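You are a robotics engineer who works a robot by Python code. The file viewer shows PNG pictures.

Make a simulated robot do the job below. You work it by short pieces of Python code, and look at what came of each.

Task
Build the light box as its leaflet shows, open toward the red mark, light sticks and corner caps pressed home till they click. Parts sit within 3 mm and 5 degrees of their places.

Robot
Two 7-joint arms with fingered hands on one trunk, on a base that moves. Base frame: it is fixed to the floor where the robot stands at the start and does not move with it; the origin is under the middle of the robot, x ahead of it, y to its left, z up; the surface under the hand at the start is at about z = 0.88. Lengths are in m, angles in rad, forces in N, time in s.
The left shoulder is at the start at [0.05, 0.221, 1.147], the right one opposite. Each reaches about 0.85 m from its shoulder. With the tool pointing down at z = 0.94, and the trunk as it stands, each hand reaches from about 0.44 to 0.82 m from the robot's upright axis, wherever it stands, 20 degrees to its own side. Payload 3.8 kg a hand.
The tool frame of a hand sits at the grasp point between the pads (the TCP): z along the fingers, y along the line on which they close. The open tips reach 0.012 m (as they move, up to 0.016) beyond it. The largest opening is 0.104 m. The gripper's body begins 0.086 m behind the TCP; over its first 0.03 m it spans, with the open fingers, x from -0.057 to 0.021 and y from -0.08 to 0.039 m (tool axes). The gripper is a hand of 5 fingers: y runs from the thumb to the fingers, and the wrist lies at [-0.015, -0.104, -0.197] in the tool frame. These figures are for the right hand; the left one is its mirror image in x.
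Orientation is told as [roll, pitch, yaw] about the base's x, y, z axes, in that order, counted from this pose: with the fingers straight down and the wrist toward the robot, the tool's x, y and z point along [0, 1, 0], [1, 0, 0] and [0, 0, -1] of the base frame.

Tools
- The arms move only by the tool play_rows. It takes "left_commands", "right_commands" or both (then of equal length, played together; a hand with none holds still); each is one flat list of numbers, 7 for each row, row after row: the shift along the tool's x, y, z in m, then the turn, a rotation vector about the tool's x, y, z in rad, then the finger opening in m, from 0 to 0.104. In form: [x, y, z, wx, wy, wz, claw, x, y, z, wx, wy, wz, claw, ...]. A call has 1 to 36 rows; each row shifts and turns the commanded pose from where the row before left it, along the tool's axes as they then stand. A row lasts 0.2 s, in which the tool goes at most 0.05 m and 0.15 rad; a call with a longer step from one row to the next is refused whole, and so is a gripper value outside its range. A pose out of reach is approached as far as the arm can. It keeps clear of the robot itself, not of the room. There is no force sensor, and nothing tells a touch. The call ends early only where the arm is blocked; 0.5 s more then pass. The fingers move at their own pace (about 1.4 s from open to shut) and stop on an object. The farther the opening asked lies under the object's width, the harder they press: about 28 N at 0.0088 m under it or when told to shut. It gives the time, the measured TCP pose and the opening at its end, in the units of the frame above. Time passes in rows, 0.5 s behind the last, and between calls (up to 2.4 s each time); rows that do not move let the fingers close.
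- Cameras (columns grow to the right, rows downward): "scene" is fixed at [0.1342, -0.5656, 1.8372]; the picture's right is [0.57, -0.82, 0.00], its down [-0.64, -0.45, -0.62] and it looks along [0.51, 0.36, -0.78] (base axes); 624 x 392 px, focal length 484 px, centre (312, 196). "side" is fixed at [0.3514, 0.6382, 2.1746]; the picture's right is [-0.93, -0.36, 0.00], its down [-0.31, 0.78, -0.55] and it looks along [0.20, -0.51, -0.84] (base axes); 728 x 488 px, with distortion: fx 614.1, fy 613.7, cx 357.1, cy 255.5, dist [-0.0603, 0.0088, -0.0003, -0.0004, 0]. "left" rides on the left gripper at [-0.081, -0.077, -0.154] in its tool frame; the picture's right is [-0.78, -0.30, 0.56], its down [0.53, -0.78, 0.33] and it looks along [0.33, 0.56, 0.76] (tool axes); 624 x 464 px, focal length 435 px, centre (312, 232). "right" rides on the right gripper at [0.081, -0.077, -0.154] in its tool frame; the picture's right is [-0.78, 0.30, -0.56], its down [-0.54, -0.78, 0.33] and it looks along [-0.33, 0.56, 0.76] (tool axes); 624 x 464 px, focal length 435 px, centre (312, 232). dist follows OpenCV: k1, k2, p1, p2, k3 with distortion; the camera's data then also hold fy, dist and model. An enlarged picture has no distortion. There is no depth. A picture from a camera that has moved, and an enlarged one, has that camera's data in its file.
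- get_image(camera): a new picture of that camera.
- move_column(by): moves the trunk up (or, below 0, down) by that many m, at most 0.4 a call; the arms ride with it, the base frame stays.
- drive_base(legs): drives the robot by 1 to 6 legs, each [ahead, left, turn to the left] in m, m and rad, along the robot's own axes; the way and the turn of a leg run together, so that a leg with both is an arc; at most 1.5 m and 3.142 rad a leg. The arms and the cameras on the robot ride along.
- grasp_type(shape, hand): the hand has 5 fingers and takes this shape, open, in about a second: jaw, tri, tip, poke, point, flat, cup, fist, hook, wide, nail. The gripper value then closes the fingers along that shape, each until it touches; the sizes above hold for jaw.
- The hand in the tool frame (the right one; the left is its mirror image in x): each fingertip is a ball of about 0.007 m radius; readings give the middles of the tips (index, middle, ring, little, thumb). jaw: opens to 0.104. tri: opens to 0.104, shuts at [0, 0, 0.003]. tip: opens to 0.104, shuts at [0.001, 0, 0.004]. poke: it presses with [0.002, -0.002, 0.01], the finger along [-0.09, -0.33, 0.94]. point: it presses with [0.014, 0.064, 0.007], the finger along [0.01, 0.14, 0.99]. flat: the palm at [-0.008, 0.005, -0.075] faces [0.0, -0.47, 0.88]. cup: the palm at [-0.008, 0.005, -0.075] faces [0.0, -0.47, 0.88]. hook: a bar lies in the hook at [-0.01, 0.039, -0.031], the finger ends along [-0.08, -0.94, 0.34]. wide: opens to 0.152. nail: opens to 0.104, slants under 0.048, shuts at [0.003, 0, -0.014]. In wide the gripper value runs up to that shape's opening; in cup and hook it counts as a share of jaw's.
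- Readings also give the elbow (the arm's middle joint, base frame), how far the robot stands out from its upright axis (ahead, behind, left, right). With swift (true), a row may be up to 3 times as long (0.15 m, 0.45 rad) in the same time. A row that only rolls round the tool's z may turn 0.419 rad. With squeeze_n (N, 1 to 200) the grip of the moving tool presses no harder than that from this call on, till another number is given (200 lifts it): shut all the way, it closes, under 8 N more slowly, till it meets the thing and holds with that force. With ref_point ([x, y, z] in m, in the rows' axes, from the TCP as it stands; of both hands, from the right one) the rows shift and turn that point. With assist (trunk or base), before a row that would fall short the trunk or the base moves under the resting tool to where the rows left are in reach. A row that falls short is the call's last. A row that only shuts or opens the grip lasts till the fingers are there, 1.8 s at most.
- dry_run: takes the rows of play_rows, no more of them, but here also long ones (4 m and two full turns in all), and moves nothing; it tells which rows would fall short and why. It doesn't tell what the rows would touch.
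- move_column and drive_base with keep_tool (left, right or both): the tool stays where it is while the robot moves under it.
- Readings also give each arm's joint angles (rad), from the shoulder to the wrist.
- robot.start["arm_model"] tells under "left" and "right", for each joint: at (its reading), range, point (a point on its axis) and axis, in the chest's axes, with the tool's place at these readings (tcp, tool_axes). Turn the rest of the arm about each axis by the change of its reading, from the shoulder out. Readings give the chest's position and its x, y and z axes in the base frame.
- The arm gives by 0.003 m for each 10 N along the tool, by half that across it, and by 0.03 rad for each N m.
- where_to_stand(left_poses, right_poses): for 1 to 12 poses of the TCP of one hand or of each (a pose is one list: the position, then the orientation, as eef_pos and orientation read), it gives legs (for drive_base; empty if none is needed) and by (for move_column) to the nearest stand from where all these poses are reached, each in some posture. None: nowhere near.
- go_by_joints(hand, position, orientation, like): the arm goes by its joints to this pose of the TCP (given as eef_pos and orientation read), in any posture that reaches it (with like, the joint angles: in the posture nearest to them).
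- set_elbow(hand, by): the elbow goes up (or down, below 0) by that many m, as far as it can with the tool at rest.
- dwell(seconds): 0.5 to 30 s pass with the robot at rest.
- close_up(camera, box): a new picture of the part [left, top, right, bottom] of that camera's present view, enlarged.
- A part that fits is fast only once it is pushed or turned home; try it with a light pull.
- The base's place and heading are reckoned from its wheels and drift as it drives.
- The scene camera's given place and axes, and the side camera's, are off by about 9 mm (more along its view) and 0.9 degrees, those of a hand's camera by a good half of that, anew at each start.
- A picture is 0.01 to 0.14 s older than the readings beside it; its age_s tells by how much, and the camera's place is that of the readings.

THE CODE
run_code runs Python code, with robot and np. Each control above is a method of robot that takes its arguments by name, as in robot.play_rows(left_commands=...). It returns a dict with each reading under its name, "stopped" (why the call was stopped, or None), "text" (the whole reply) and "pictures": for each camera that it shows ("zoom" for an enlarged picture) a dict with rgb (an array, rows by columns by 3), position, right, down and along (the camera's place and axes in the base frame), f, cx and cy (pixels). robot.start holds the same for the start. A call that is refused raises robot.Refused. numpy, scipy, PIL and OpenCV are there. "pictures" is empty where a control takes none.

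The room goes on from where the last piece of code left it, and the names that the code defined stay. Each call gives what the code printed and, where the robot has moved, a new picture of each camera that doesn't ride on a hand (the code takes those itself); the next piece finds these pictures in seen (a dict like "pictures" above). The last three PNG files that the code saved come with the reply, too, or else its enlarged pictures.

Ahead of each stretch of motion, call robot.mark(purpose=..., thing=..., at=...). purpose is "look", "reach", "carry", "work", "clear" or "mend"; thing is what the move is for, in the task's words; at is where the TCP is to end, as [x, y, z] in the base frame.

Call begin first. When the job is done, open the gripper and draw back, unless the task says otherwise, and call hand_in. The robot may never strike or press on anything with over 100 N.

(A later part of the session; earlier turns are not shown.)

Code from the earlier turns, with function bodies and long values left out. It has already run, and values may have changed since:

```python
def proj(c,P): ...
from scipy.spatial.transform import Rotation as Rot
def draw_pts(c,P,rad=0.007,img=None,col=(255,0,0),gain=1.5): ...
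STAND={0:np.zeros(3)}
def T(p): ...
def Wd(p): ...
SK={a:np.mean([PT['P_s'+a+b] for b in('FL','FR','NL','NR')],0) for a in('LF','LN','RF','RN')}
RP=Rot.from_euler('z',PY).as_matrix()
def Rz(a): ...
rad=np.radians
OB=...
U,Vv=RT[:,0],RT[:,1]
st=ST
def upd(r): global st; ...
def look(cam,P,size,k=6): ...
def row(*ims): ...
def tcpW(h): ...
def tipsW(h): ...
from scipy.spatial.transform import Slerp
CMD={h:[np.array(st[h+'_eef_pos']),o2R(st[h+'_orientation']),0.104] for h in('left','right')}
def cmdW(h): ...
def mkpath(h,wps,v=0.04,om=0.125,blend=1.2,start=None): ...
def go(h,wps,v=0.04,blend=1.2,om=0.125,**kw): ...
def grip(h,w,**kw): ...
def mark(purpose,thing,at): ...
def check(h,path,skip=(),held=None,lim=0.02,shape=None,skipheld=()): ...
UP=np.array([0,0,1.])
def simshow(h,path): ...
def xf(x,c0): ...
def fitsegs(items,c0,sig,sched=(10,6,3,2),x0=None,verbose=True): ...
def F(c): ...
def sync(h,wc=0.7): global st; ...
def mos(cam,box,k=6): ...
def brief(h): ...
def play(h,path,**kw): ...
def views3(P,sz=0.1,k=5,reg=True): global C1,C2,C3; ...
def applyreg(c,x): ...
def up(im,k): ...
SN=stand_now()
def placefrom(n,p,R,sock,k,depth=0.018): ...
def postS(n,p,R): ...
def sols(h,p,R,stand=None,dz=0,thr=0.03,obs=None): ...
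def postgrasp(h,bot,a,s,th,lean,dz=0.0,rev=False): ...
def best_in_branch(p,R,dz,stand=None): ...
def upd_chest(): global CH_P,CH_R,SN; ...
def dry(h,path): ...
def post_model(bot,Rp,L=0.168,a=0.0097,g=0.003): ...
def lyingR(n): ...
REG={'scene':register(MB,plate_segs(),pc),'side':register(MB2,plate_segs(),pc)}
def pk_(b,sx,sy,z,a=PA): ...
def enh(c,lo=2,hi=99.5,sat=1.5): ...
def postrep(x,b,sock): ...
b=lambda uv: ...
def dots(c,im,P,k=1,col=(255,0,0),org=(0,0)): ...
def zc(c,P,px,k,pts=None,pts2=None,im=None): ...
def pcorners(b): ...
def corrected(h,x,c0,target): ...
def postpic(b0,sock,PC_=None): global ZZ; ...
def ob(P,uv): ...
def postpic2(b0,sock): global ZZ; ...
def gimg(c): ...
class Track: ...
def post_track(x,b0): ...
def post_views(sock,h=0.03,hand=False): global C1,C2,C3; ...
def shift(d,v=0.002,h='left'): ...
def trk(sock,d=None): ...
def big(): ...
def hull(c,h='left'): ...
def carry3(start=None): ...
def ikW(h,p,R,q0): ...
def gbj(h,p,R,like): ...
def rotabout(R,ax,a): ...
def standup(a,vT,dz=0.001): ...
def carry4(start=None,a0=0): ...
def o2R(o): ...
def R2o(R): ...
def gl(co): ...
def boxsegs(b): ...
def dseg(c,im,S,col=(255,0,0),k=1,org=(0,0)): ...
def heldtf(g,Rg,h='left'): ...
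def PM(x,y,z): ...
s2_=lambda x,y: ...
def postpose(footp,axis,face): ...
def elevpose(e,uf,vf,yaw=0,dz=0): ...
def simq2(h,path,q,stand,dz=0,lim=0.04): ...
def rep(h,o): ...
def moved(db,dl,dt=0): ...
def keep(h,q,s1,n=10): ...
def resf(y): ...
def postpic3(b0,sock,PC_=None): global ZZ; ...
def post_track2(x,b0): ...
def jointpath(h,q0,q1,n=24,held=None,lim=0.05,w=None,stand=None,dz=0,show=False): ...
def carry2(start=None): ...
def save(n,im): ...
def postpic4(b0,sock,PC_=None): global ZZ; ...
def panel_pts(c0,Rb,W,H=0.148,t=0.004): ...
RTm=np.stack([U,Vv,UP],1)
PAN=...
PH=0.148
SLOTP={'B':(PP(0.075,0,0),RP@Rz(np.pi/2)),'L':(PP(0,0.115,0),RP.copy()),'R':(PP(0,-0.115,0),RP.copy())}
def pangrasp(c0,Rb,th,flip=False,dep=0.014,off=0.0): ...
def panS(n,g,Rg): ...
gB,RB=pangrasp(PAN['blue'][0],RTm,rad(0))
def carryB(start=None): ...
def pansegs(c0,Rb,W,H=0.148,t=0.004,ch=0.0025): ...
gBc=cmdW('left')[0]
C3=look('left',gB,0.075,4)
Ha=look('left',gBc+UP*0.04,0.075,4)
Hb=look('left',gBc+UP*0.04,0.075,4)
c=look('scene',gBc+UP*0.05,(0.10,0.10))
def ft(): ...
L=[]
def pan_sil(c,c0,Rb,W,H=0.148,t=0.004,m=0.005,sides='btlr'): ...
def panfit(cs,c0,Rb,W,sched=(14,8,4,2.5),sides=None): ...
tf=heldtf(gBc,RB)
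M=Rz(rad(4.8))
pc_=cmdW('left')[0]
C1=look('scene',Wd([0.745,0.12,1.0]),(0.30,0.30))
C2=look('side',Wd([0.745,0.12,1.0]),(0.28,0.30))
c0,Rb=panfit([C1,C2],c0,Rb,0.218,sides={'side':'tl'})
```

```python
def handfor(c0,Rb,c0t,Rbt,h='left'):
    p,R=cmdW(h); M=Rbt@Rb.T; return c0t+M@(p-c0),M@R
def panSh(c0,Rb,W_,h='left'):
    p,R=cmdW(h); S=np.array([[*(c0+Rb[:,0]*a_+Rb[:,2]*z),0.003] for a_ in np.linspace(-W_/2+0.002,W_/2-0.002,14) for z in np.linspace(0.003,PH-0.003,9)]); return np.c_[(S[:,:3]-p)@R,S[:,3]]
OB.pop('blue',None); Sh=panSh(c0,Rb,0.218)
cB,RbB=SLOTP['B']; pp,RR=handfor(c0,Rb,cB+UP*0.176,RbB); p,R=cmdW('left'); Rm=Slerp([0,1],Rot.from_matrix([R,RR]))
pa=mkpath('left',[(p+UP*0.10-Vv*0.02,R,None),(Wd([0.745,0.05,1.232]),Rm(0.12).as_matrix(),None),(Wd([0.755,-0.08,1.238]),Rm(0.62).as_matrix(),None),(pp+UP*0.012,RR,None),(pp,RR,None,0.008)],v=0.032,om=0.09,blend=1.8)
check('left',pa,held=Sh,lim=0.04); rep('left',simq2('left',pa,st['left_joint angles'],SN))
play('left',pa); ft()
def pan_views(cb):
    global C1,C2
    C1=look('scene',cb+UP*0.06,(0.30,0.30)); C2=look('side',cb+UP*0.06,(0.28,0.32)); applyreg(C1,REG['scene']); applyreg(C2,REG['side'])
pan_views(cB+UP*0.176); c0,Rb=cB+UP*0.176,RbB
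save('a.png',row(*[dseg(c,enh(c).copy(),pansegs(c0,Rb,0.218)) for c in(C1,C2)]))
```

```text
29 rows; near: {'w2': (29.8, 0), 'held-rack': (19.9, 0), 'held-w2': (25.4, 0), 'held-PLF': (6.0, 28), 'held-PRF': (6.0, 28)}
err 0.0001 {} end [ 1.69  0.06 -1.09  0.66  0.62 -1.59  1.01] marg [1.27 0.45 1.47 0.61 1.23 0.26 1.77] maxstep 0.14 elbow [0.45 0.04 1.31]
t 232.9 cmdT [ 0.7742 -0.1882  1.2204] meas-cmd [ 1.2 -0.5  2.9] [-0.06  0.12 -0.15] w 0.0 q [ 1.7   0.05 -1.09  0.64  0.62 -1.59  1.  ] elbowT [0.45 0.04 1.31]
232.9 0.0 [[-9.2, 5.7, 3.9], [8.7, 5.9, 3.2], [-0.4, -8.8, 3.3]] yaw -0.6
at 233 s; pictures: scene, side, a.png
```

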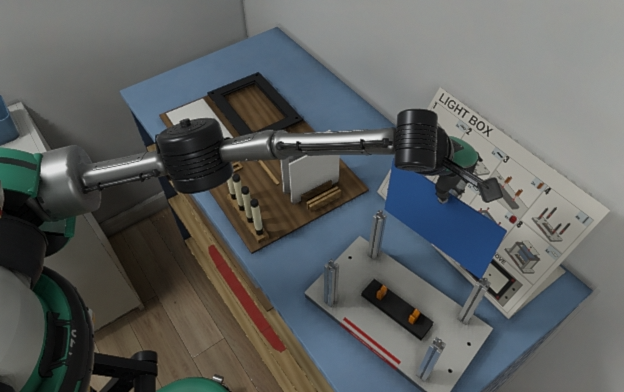

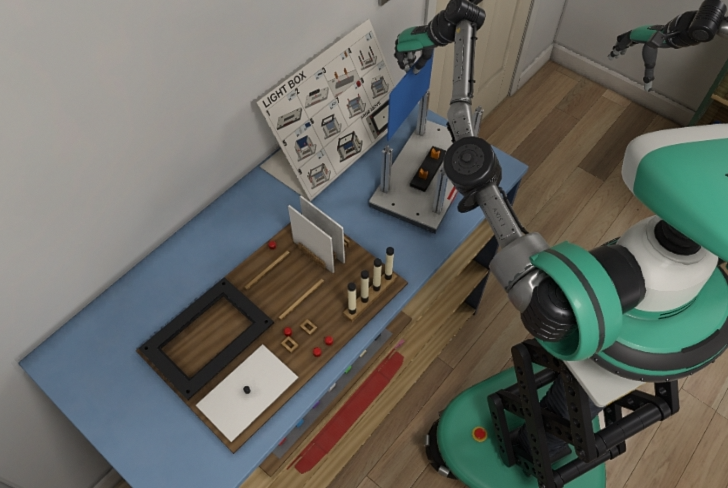

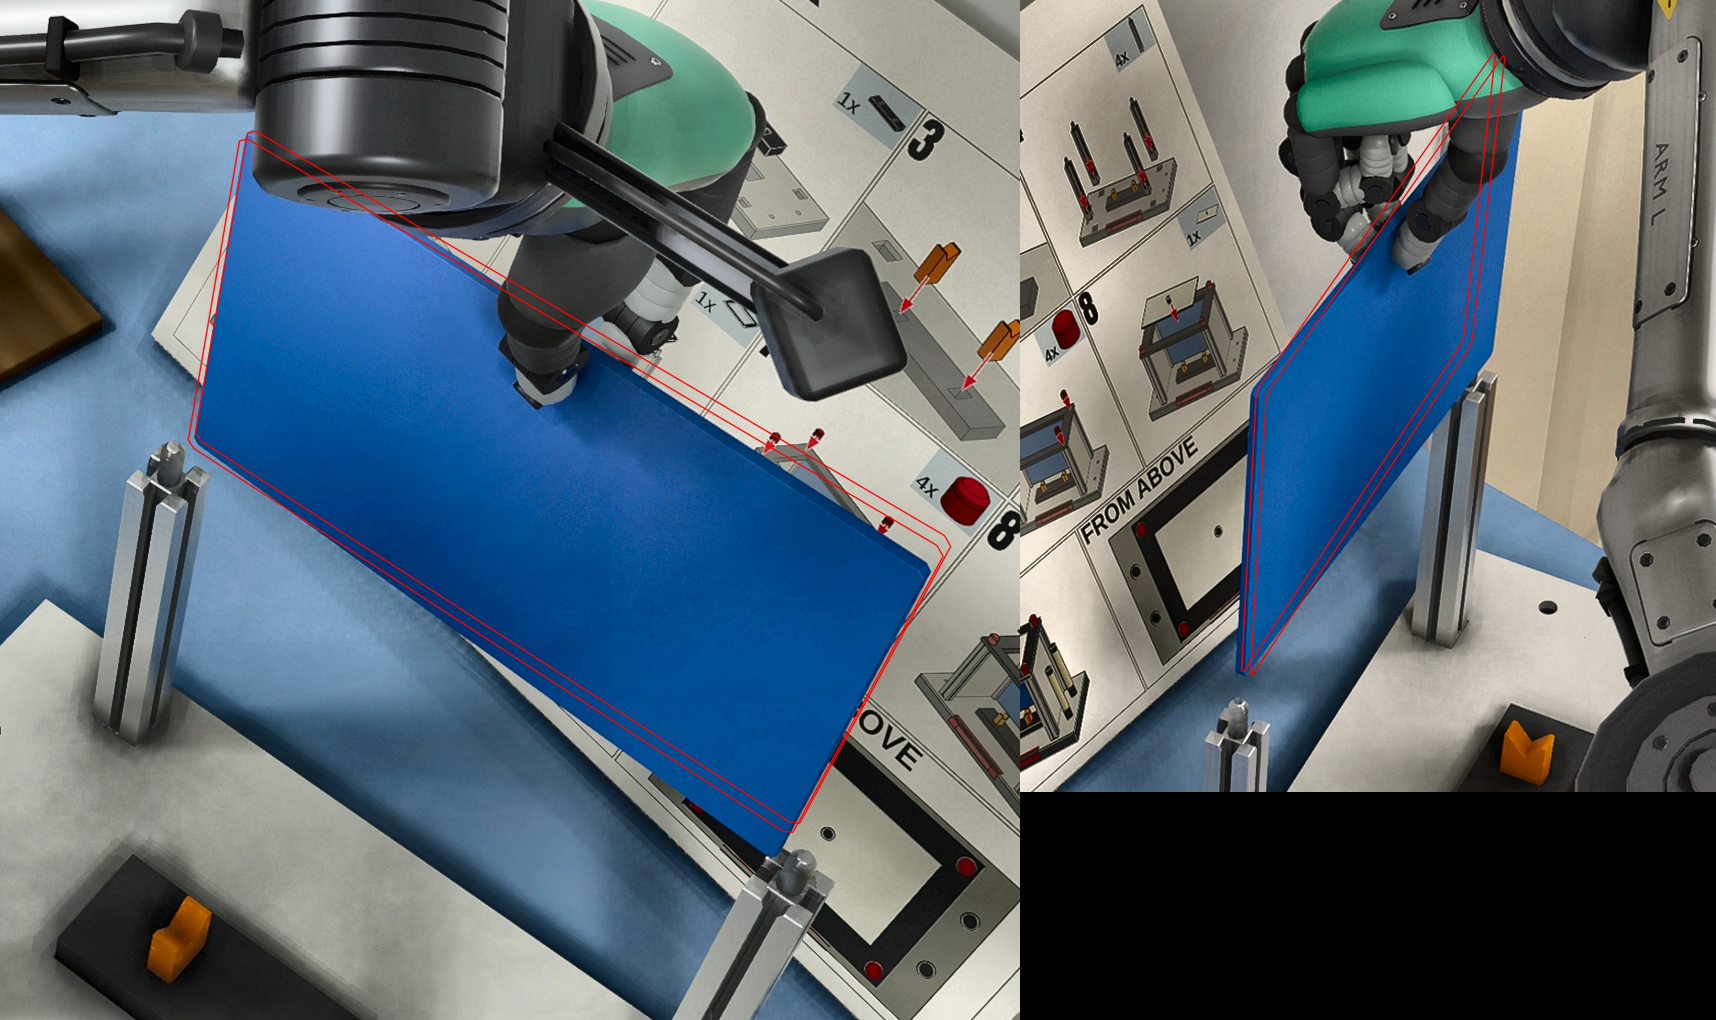

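```python
def panrep(c0,Rb,slot,W_):
    cs,Rs=SLOTP[slot]; a_,b_=c0-Rb[:,0]*W_/2,c0+Rb[:,0]*W_/2
    ea,eb=(a_-(cs-Rs[:,0]*W_/2))@Rs*1000,(b_-(cs+Rs[:,0]*W_/2))@Rs*1000
    print('corner- (along,across,up)',ea.round(1),'corner+',eb.round(1),'rot',np.degrees(Rot.from_matrix(Rs.T@Rb).as_rotvec()).round(2)); return ea,eb
c0=cB+UP*0.176-RP[:,0]*0.003; Rb=Rz(rad(-3.5))@RbB
c0,Rb=panfit([C1,C2],c0,Rb,0.218,sched=(20,12,6,4,2.5)); panrep(c0,Rb,'B',0.218)
for i in range(2):
    upd(robot.dwell(seconds=0.5)); ft(); pan_views(cB+UP*0.176); c0,Rb=panfit([C1,C2],c0,Rb,0.218,sched=(20,12,6,4,2.5)); panrep(c0,Rb,'B',0.218)
save('a.png',row(*[dseg(c,enh(c).copy(),pansegs(c0,Rb,0.218)) for c in(C1,C2)]))
```

```text
fit [ 0.  0. -0.] [-0. -0. -0.] sd [0.07 0.06 0.14 0.08 0.05 0.04] [(152, 0.28), (152, 0.33)]
corner- (along,across,up) [ -0.2  10.  175.5] corner+ [ -0.5  -2.8 175.1] rot [-0.1   0.1  -3.36]
233.4 0.0 [[-9.2, 5.7, 3.9], [8.7, 5.9, 3.2], [-0.4, -8.8, 3.3]] yaw -0.6
fit [ 0.  0. -0.] [-0.  0. -0.] sd [0.07 0.05 0.14 0.08 0.05 0.03] [(151, 0.25), (152, 0.27)]
corner- (along,across,up) [ -0.6  10.9 176.4] corner+ [ -0.9  -1.9 175.6] rot [ 0.05  0.21 -3.37]
233.9 0.0 [[-9.2, 5.7, 3.9], [8.7, 5.9, 3.2], [-0.4, -8.8, 3.3]] yaw -0.6
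fit [ 0. -0. -0.] [-0.  0. -0.] sd [0.07 0.06 0.14 0.08 0.05 0.04] [(151, 0.31), (152, 0.59)]
corner- (along,across,up) [ -0.6  11.1 176.6] corner+ [ -1.   -1.8 175.8] rot [ 0.09  0.21 -3.38]
at 234 s; pictures: scene, side, a.png
```

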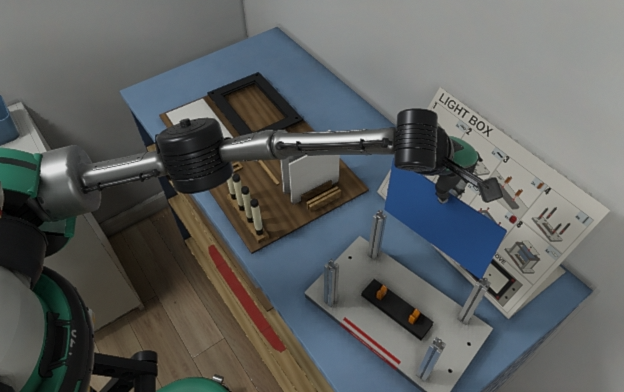

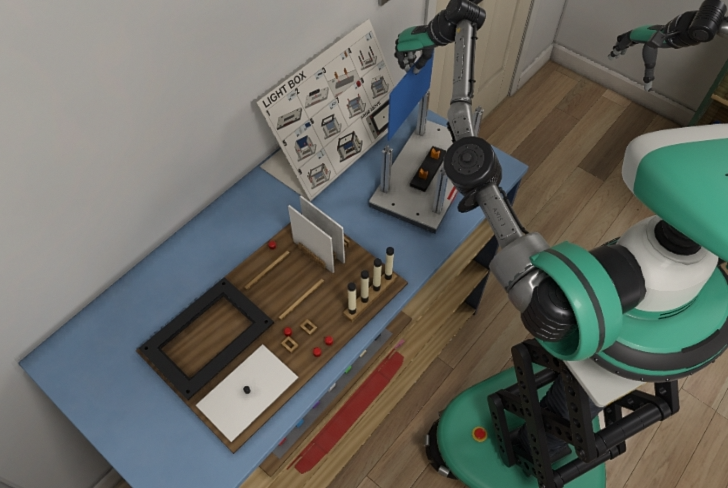

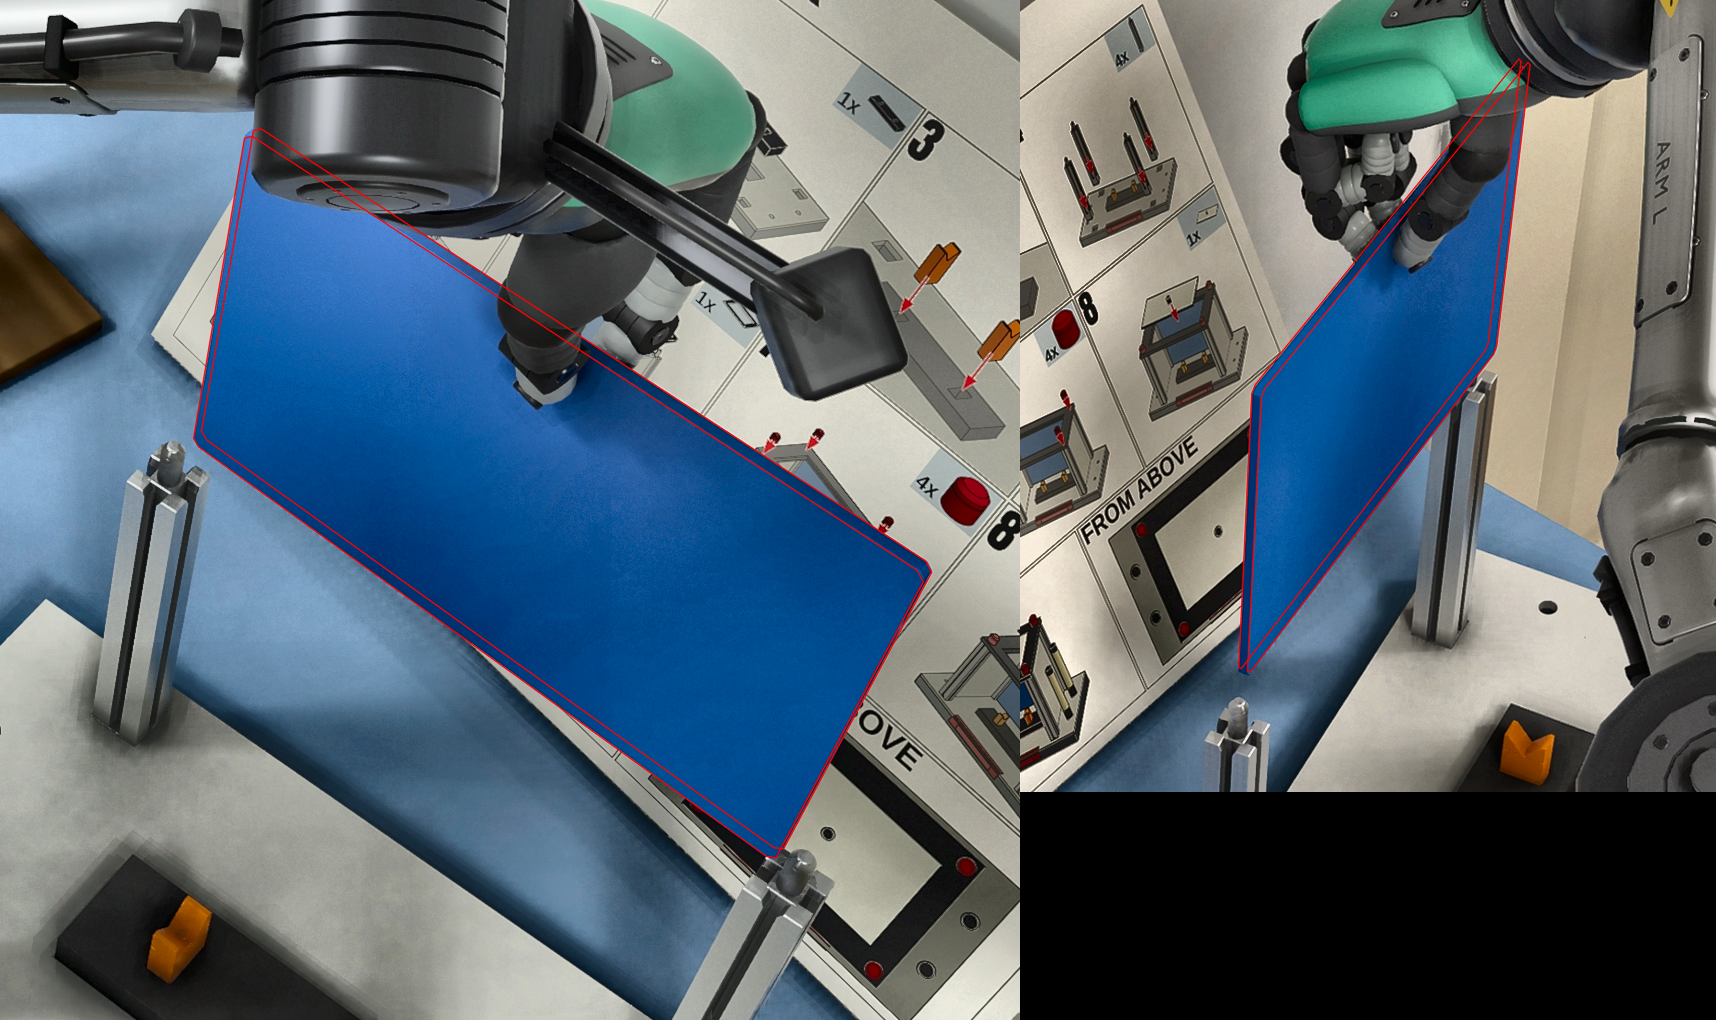

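```python
p,R=handfor(c0,Rb,cB+UP*0.156,RbB)
pa=mkpath('left',[(p+UP*0.019,R,None,0.003),(p,R,None,0.005)],om=0.02,blend=1.0); play('left',pa); ft()
pan_views(cB+UP*0.156); c0,Rb=panfit([C1,C2],cB+UP*0.156,RbB,0.218,sched=(14,8,4,2.5)); panrep(c0,Rb,'B',0.218)
def toppts(sock,off=np.zeros(3)): return np.array([pk_(SK[sock]+off,sx,sy,0.15) for sx in(1,-1) for sy in(1,-1)]+[SK[sock]+off+UP*0.169])
def cornerpic(c0,Rb,W_,socks,cams=None):
    global ZZ
    L=[];ZZ=[]
    for c in cams or (C1,C2):
        for s_ in socks:
            im=zc(c,SK[s_]+UP*0.158,(42,48) if c['cam']=='scene' else (36,41),5.5 if c['cam']=='scene' else 6.4,None,toppts(s_)); o_,k=c['_z']; dseg(c,im,pansegs(c0,Rb,W_),k=k,org=o_); ZZ.append((c,c['_z'],sum(i.shape[1] for i in L))); L.append(im)
    save('a.png',row(*L))
cornerpic(c0,Rb,0.218,('LF','RF'))
```

```text
t 235.9 cmdT [ 0.7783 -0.1867  1.2002] meas-cmd [ 0.5 -0.6  3.4] [-0.09  0.12 -0.2 ] w 0.0004 q [ 1.67  0.03 -1.1   0.61  0.59 -1.59  1.06] elbowT [0.44 0.03 1.31]
235.9 0.0004 [[-7.6, 6.8, 3.6], [8.7, 5.9, 3.2], [-0.4, -8.8, 3.3]] yaw 3.2
fit [ 0.  0. -0.] [0. 0. 0.] sd [0.08 0.05 0.15 0.07 0.05 0.04] [(152, 0.22), (142, 0.34)]
corner- (along,across,up) [  0.2  -0.8 156.5] corner+ [  0.2   3.9 156.3] rot [0.29 0.05 1.23]
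at 236 s; pictures: scene, side, a.png
```

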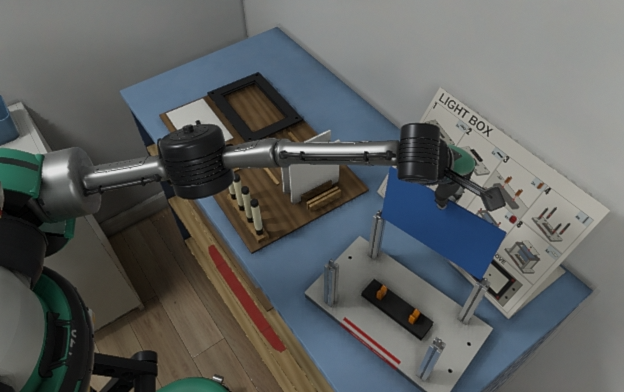

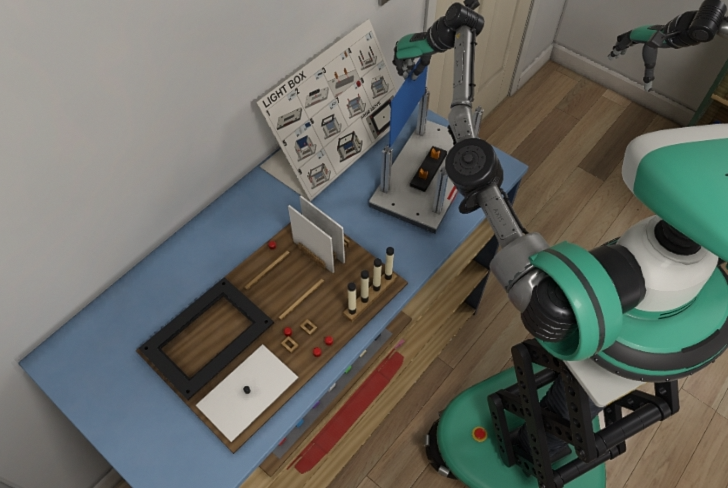

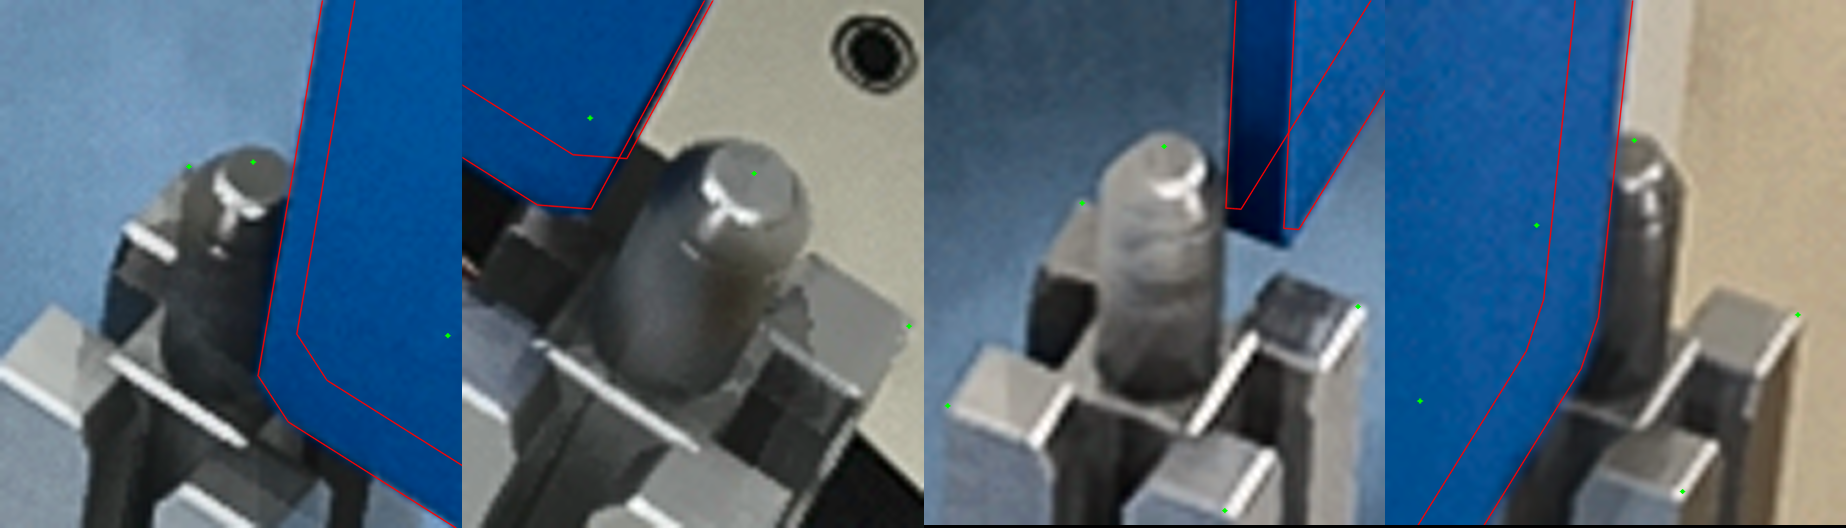

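```python
def panstep(c0,Rb,slot,W_,z,v=0.003,rot=True,k=1.0):
    cs,Rs=SLOTP[slot]; x_=Rot.from_matrix(Rs@Rb.T).as_rotvec()
    Rt=Rot.from_rotvec(x_*(k if rot else 0)).as_matrix()@Rb; ct=cs+UP*z
    p,R=handfor(c0,Rb,ct,Rt); play('left',mkpath('left',[(p,R,None,v)],om=0.015,blend=0.6)); ft()
    pan_views(ct); c0,Rb=panfit([C1,C2],ct,Rt,W_,sched=(14,8,4,2.5)); ea,eb=panrep(c0,Rb,slot,W_); return c0,Rb,ea,eb
c0,Rb,ea,eb=panstep(c0,Rb,'B',0.218,0.1525,0.002)
if max(abs(ea[1]),abs(eb[1]))<1.6:
    c0,Rb,ea,eb=panstep(c0,Rb,'B',0.218,0.144,0.004,rot=False)
cornerpic(c0,Rb,0.218,('LF','RF'))
```

```text
t 236.9 cmdT [ 0.7792 -0.1868  1.1963] meas-cmd [0.4 0.4 2.7] [-0.27  0.19 -0.17] w 0.0004 q [ 1.66  0.05 -1.1   0.65  0.59 -1.58  1.05] elbowT [0.45 0.04 1.3 ]
236.9 0.0004 [[-7.6, 6.8, 3.6], [8.7, 5.9, 3.2], [-0.4, -8.8, 3.3]] yaw 3.2
fit [ 0.  0. -0.] [0. 0. 0.] sd [0.08 0.05 0.15 0.07 0.05 0.04] [(151, 0.22), (143, 0.44)]
corner- (along,across,up) [  0.1  -1.  152.3] corner+ [  0.1  -0.2 151.5] rot [0.05 0.22 0.2 ]
t 238.0 cmdT [ 0.7786 -0.187   1.1884] meas-cmd [ 1.6 -0.1  2.8] [-0.22  0.26 -0.18] w 0.0004 q [ 1.64  0.06 -1.1   0.67  0.58 -1.58  1.06] elbowT [0.45 0.05 1.29]
238.0 0.0004 [[-7.6, 6.8, 3.6], [8.7, 5.9, 3.2], [-0.4, -8.8, 3.3]] yaw 3.2
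fit [ 0. -0. -0.] [0. 0. 0.] sd [0.08 0.05 0.16 0.07 0.05 0.04] [(148, 0.2), (143, 0.28)]
corner- (along,across,up) [  0.2   0.2 143.9] corner+ [  0.2   0.5 144.6] rot [ 0.18 -0.19  0.06]
at 238 s; pictures: scene, side, a.png
```

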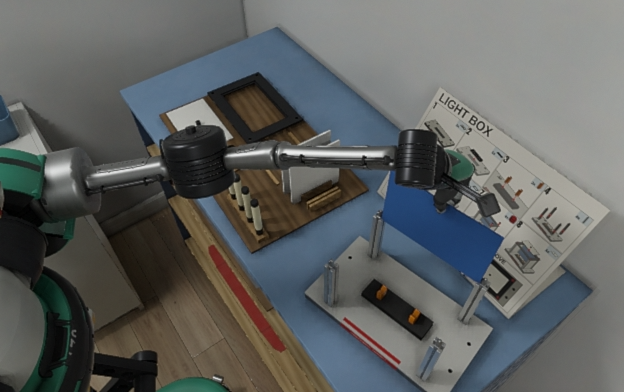

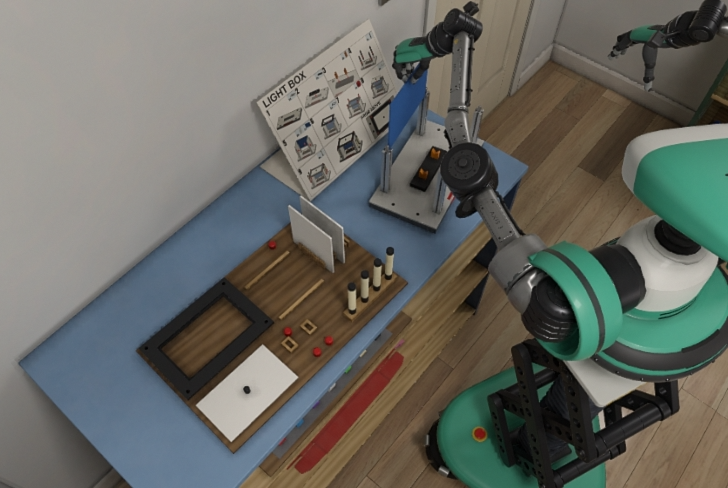

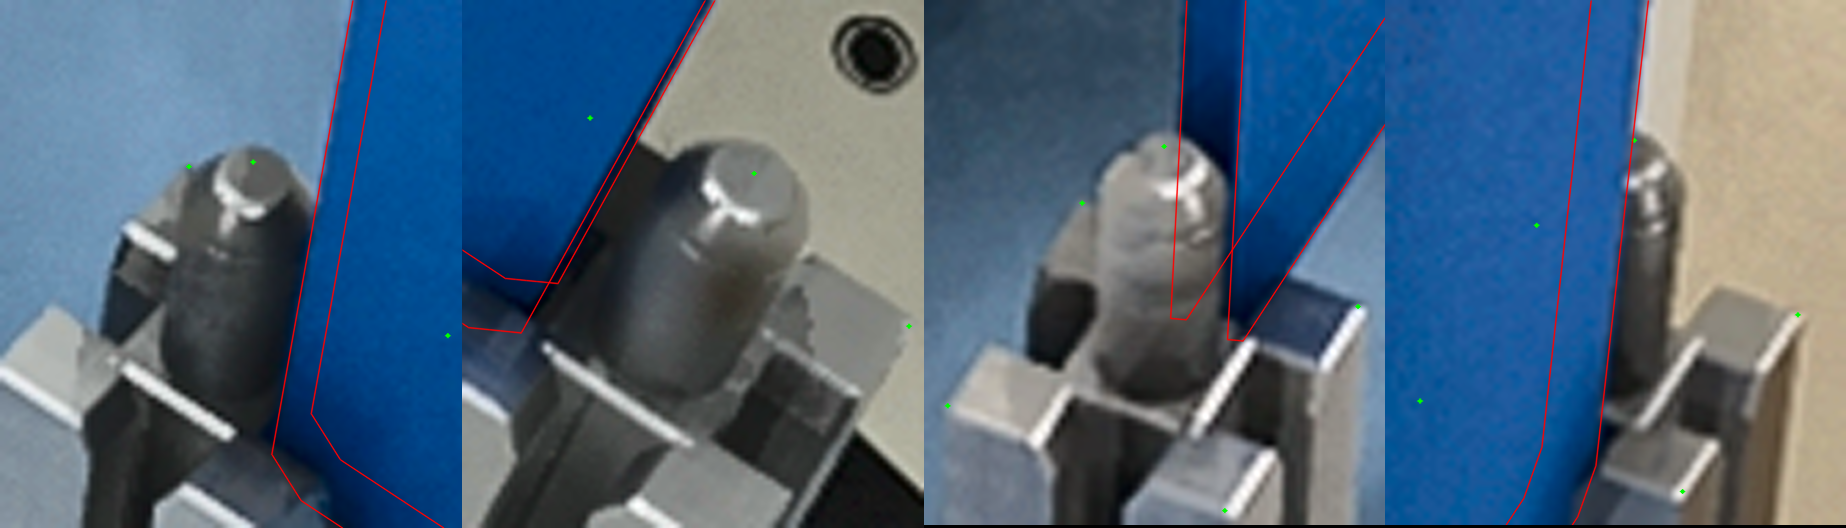

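```python
def slide(c0,Rb,slot,W_,z,v=0.015,k=0.6):
    cs,Rs=SLOTP[slot]; top=c0+Rb[:,2]*0.134; e=top-cs; d=np.array([-e[0]*k,-e[1]*k,cs[2]+z-c0[2]]); p,R=cmdW('left')
    pa=mkpath('left',[(p+d,None,None,v)],blend=1.0); check('left',[(a_[0],a_[1],0.004) for a_ in pa],lim=0.015); simshow('left',pa); play('left',pa); ft()
    pan_views(cs+UP*z); c0,Rb=panfit([C1,C2],cs+UP*z,Rs,W_,sched=(14,8,4,2.5)); ea,eb=panrep(c0,Rb,slot,W_); return c0,Rb,ea,eb
c0,Rb,ea,eb=slide(c0,Rb,'B',0.218,0.085,0.012)
if abs(ea[2]-85)<3 and abs(eb[2]-85)<3: c0,Rb,ea,eb=slide(c0,Rb,'B',0.218,0.0015,0.016)
save('a.png',row(*[dseg(c,enh(c).copy(),pansegs(c0,Rb,0.218)) for c in(C1,C2)]))
```

```text
7 rows; near: {}
sim: err 0.0 arm near {} end q [ 1.52  0.11 -1.13  0.77  0.55 -1.54  1.14] margins [1.34 0.46 1.43 0.64 2.28 0.43 1.86] elbow end [0.462 0.049 1.257]
t 239.8 cmdT [ 0.7786 -0.1869  1.1292] meas-cmd [ 0.  -0.8  3.2] [-0.27  0.23 -0.15] w 0.0004 q [ 1.52  0.1  -1.11  0.77  0.54 -1.54  1.13] elbowT [0.45 0.06 1.26]
239.8 0.0004 [[-7.6, 6.8, 3.6], [8.7, 5.9, 3.2], [-0.4, -8.8, 3.3]] yaw 3.2
fit [ 0.01  0.   -0.01] [0. 0. 0.] sd [0.13 0.07 0.26 0.1  0.05 0.06] [(127, 0.19), (122, 0.32)]
corner- (along,across,up) [-0.2  0.2 84.5] corner+ [-0.2  0.5 84.3] rot [0.21 0.04 0.08]
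8 rows; near: {}
sim: err 0.0 arm near {} end q [ 1.38  0.12 -1.16  0.79  0.5  -1.44  1.22] margins [1.46 0.51 1.41 0.74 2.32 0.47 1.78] elbow end [0.459 0.054 1.217]
t 241.7 cmdT [ 0.7784 -0.1868  1.0463] meas-cmd [-0.1 -0.   2.5] [-0.24  0.23 -0.18] w 0.0005 q [ 1.38  0.13 -1.16  0.8   0.5  -1.44  1.22] elbowT [0.46 0.06 1.22]
241.7 0.0005 [[-7.6, 6.8, 3.6], [8.7, 5.9, 3.2], [-0.4, -8.8, 3.3]] yaw 3.2
fit [ 0.01 -0.    0.02] [ 0.01 -0.   -0.01] sd [0.1  0.06 0.26 0.11 0.07 0.05] [(140, 0.36), (115, 0.4)]
corner- (along,across,up) [-2.3 -1.7 -2.2] corner+ [-2.3 -2.8 -2.6] rot [ 0.12  0.11 -0.28]
at 242 s; pictures: scene, side, a.png
```

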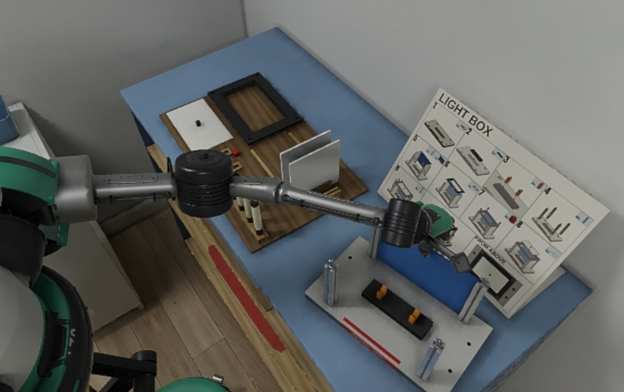

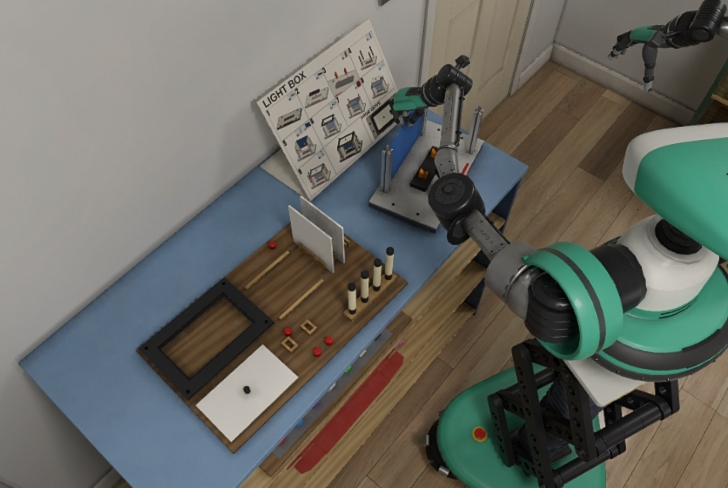

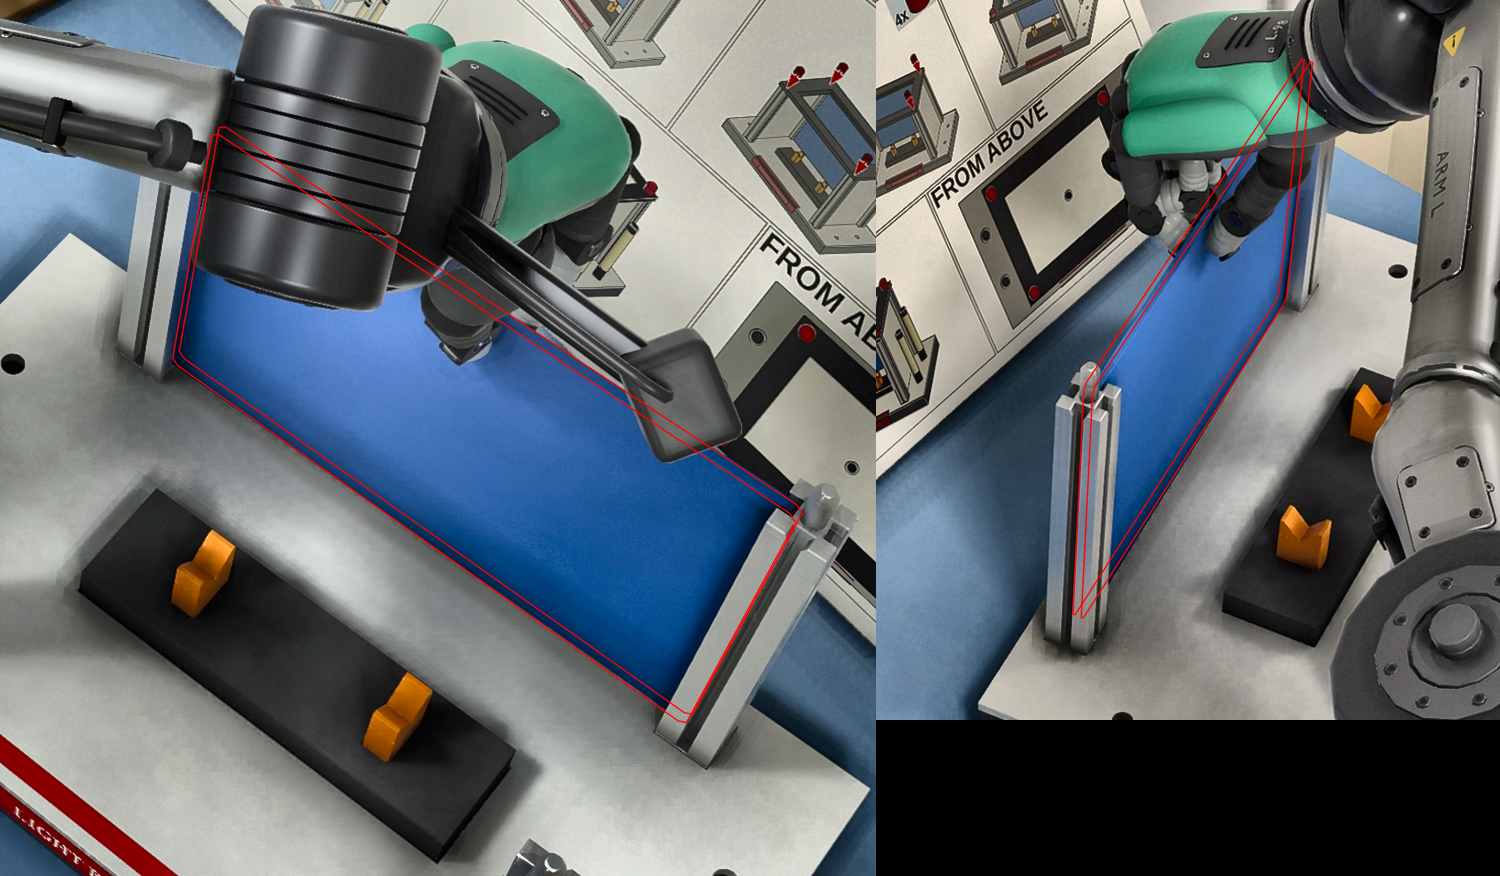

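```python
OB['pB']=(SLOTP['B'][0]+UP*0.074,SLOTP['B'][1],np.array([0.109,0.002,0.074]))
gW,RW=pangrasp(PAN['w2'][0],RTm,0); fw=Rz(SN[2])@[0.09,0,0]
p,R=cmdW('left'); Rm=Slerp([0,1],Rot.from_matrix([R,RW]))
pa=[(p,R,0.022)]+mkpath('left',[(p+UP*0.075,R,None,0.03),(Wd([0.70,0.0,1.145]),Rm(0.55).as_matrix(),None),(gW+UP*0.075-fw,RW,0.018)],v=0.042,om=0.14,start=(p,R,0.022))
check('left',pa,lim=0.04); o=simq2('left',pa,st['left_joint angles'],SN); rep('left',o)
mark('clear','blue back panel',p+UP*0.075); grip('left',0.022)
mark('reach','first white side panel',gW); play('left',pa[1:])
Hb=mos('left',[0,0,624,464],2); pb_,Rb_=tcpW('left'); od0=np.array(st['robot x, y, heading'])
r=upd(robot.drive_base(legs=[[0.09,0,0]])); od1=np.array(st['robot x, y, heading']); print(od0,od1)
def ride(h,od0,od1):
    M=Rz(od1[2]-od0[2]); CMD[h][0]=np.r_[od1[:2],0]+M@(CMD[h][0]-np.r_[od0[:2],0]); CMD[h][1]=M@CMD[h][1]
ride('left',od0,od1); STAND[3]=STAND[2].copy(); cur_stand=3; upd_chest(); sync('left'); brief('left')
views3(gW+UP*0.03,0.18,3); L=[]
for c in(C1,C2,C3):
    im=enh(c).copy()
    for n in ('w1','w2'): dseg(c,im,pansegs(PAN[n][0],RTm,PAN[n][1]))
    draw_pts(c,tipsW('left')[[0,1,4]],img=im,col=(0,0,255)); L.append(im)
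save('a.png',row(*L))
```

```text
19 rows; near: {'pB': (6.2, 0)}
err 0.0001 {} end [ 0.96  1.34 -0.7   1.42  1.99 -1.53 -1.15] marg [1.5  0.52 1.4  0.75 0.87 0.46 1.78] maxstep 0.24 elbow [0.36 0.38 1.24]
t 243.4 cmdT [ 0.7784 -0.1868  1.0463] meas-cmd [-0.4  0.2  3.2] [-0.28  0.26 -0.14] w 0.021 q [ 1.38  0.13 -1.16  0.8   0.5  -1.44  1.22] elbowT [0.46 0.06 1.22]
t 247.5 cmdT [0.6593 0.1884 1.104 ] meas-cmd [-2.1  1.   2.5] [-0.22  0.27 -0.22] w 0.0167 q [ 0.96  1.35 -0.69  1.42  2.   -1.53 -1.15] elbowT [0.35 0.38 1.24]
[ 0.0617 -0.0785 -0.72  ] [ 0.127  -0.1386 -0.718 ]
t 249.0 cmdT [0.7408 0.1555 1.104 ] meas-cmd [-2.8  2.4  4. ] [-0.24  0.09 -0.23] w 0.0173 q [ 0.96  1.34 -0.69  1.42  2.   -1.53 -1.15] elbowT [0.43 0.36 1.24]
at 249 s; pictures: scene, side, a.png
```

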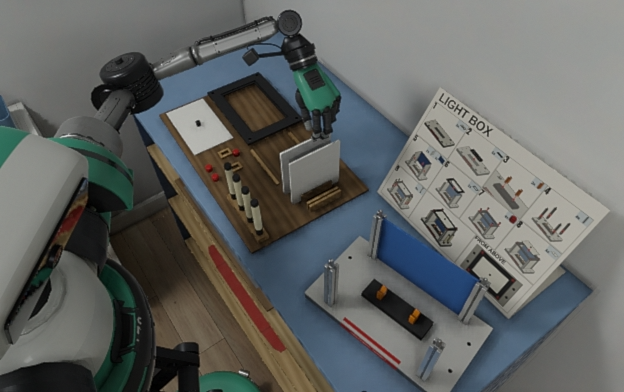

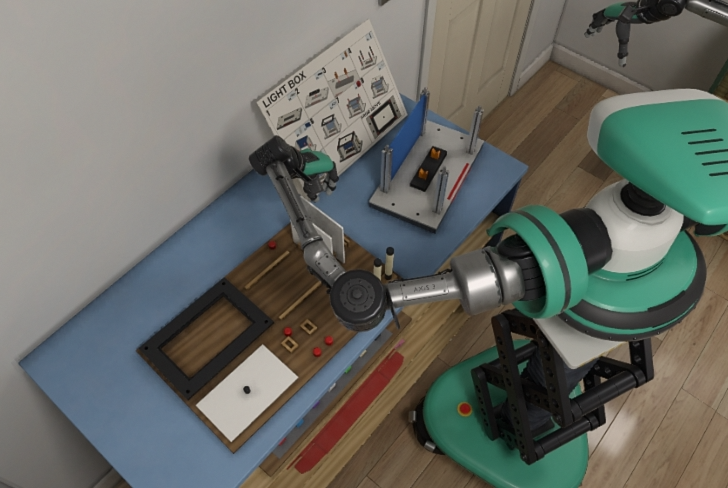

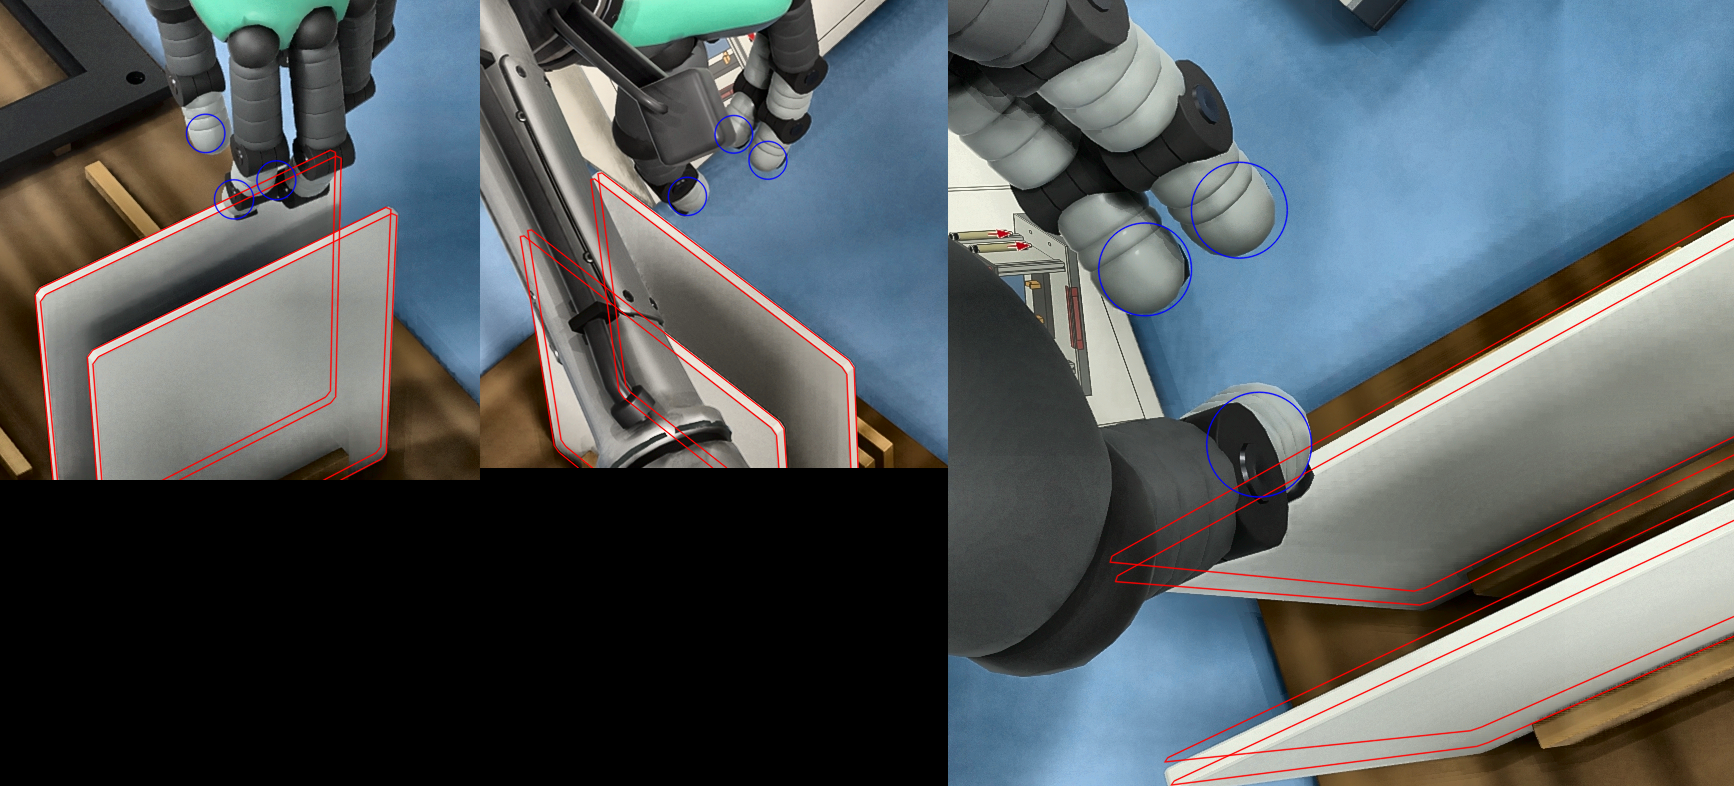

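```python
off=tcpW('left')[0]-cmdW('left')[0]; print(off@RTm*1000)
tgt=gW-off*0.8+Vv*0.0007
pa=mkpath('left',[(tgt+UP*0.035,RW,None,0.03),(tgt,RW,None,0.014)],blend=0.8); simshow('left',pa); play('left',pa); print([T(t) for t in tipsW('left')[[0,1,4]]])
grip('left',0.0005,squeeze_n=10); ft(); gWc=cmdW('left')[0]
mark('carry','first white side panel',SLOTP['R'][0]+UP*0.138); go('left',[(gWc+UP*0.04,None,None,0.012)],blend=0.8); ft()
def rackviews(v):
    global C1,C2
    C1=look('scene',Wd([0.745,v,1.0]),(0.24,0.26)); C2=look('side',Wd([0.745,v,1.0]),(0.22,0.26)); applyreg(C1,REG['scene']); applyreg(C2,REG['side'])
rackviews(0.156); c0,Rb=panfit([C1,C2],PAN['w2'][0]+UP*0.04,RTm,0.138,sched=(20,12,6,4,2.5),sides={'side':'tl'}); print(T(c0),np.degrees(Rot.from_matrix(RTm.T@Rb).as_rotvec()))
save('a.png',row(*[dseg(c,enh(c).copy(),pansegs(c0,Rb,0.138)) for c in(C1,C2)]))
```

```text
[-3.4948  1.3128  3.9686]
sim: err 0.0 arm near {} end q [ 0.83  1.31 -0.75  1.38  1.99 -1.38 -1.27] margins [1.98 1.23 1.82 1.1  0.87 0.49 1.74] elbow end [0.444 0.348 1.22 ]
t 250.6 cmdT [0.746  0.1555 1.0258] meas-cmd [-0.4  0.7  2.6] [-0.04  0.25 -0.14] w 0.0173 q [ 0.81  1.32 -0.73  1.39  2.   -1.39 -1.26] elbowT [0.43 0.35 1.22]
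[array([0.7372, 0.1397, 1.0226]), array([0.7552, 0.1394, 1.0225]), array([0.7463, 0.1725, 1.0241])]
t 251.7 cmdT [0.746  0.1555 1.0258] meas-cmd [-0.1  0.7  2.1] [-0.05  0.24 -0.14] w 0.0 q [ 0.81  1.32 -0.73  1.39  2.   -1.39 -1.26] elbowT [0.43 0.36 1.22]
251.7 0.0 [[-9.8, 5.4, 4.1], [9.1, 6.1, 4.0], [0.4, -9.1, 2.9]] yaw -2.1
t 253.1 cmdT [0.746  0.1555 1.0658] meas-cmd [0.  0.4 3.4] [-0.11  0.16 -0.18] w 0.0 q [ 0.88  1.32 -0.69  1.4   1.99 -1.47 -1.2 ] elbowT [0.43 0.35 1.23]
253.1 0.0 [[-7.5, 5.0, 4.1], [9.0, 5.6, 3.8], [0.4, -9.1, 2.9]] yaw -2.1
fit [-0.04 -0.03  0.05] [-0.01 -0.01 -0.  ] sd [0.14 0.11 0.22 0.11 0.15 0.12] [(136, 0.46), (45, 1.17)]
[0.7393 0.1534 0.9335] [-1.6417  2.003   0.1491]
at 253 s; pictures: scene, side, a.png
```

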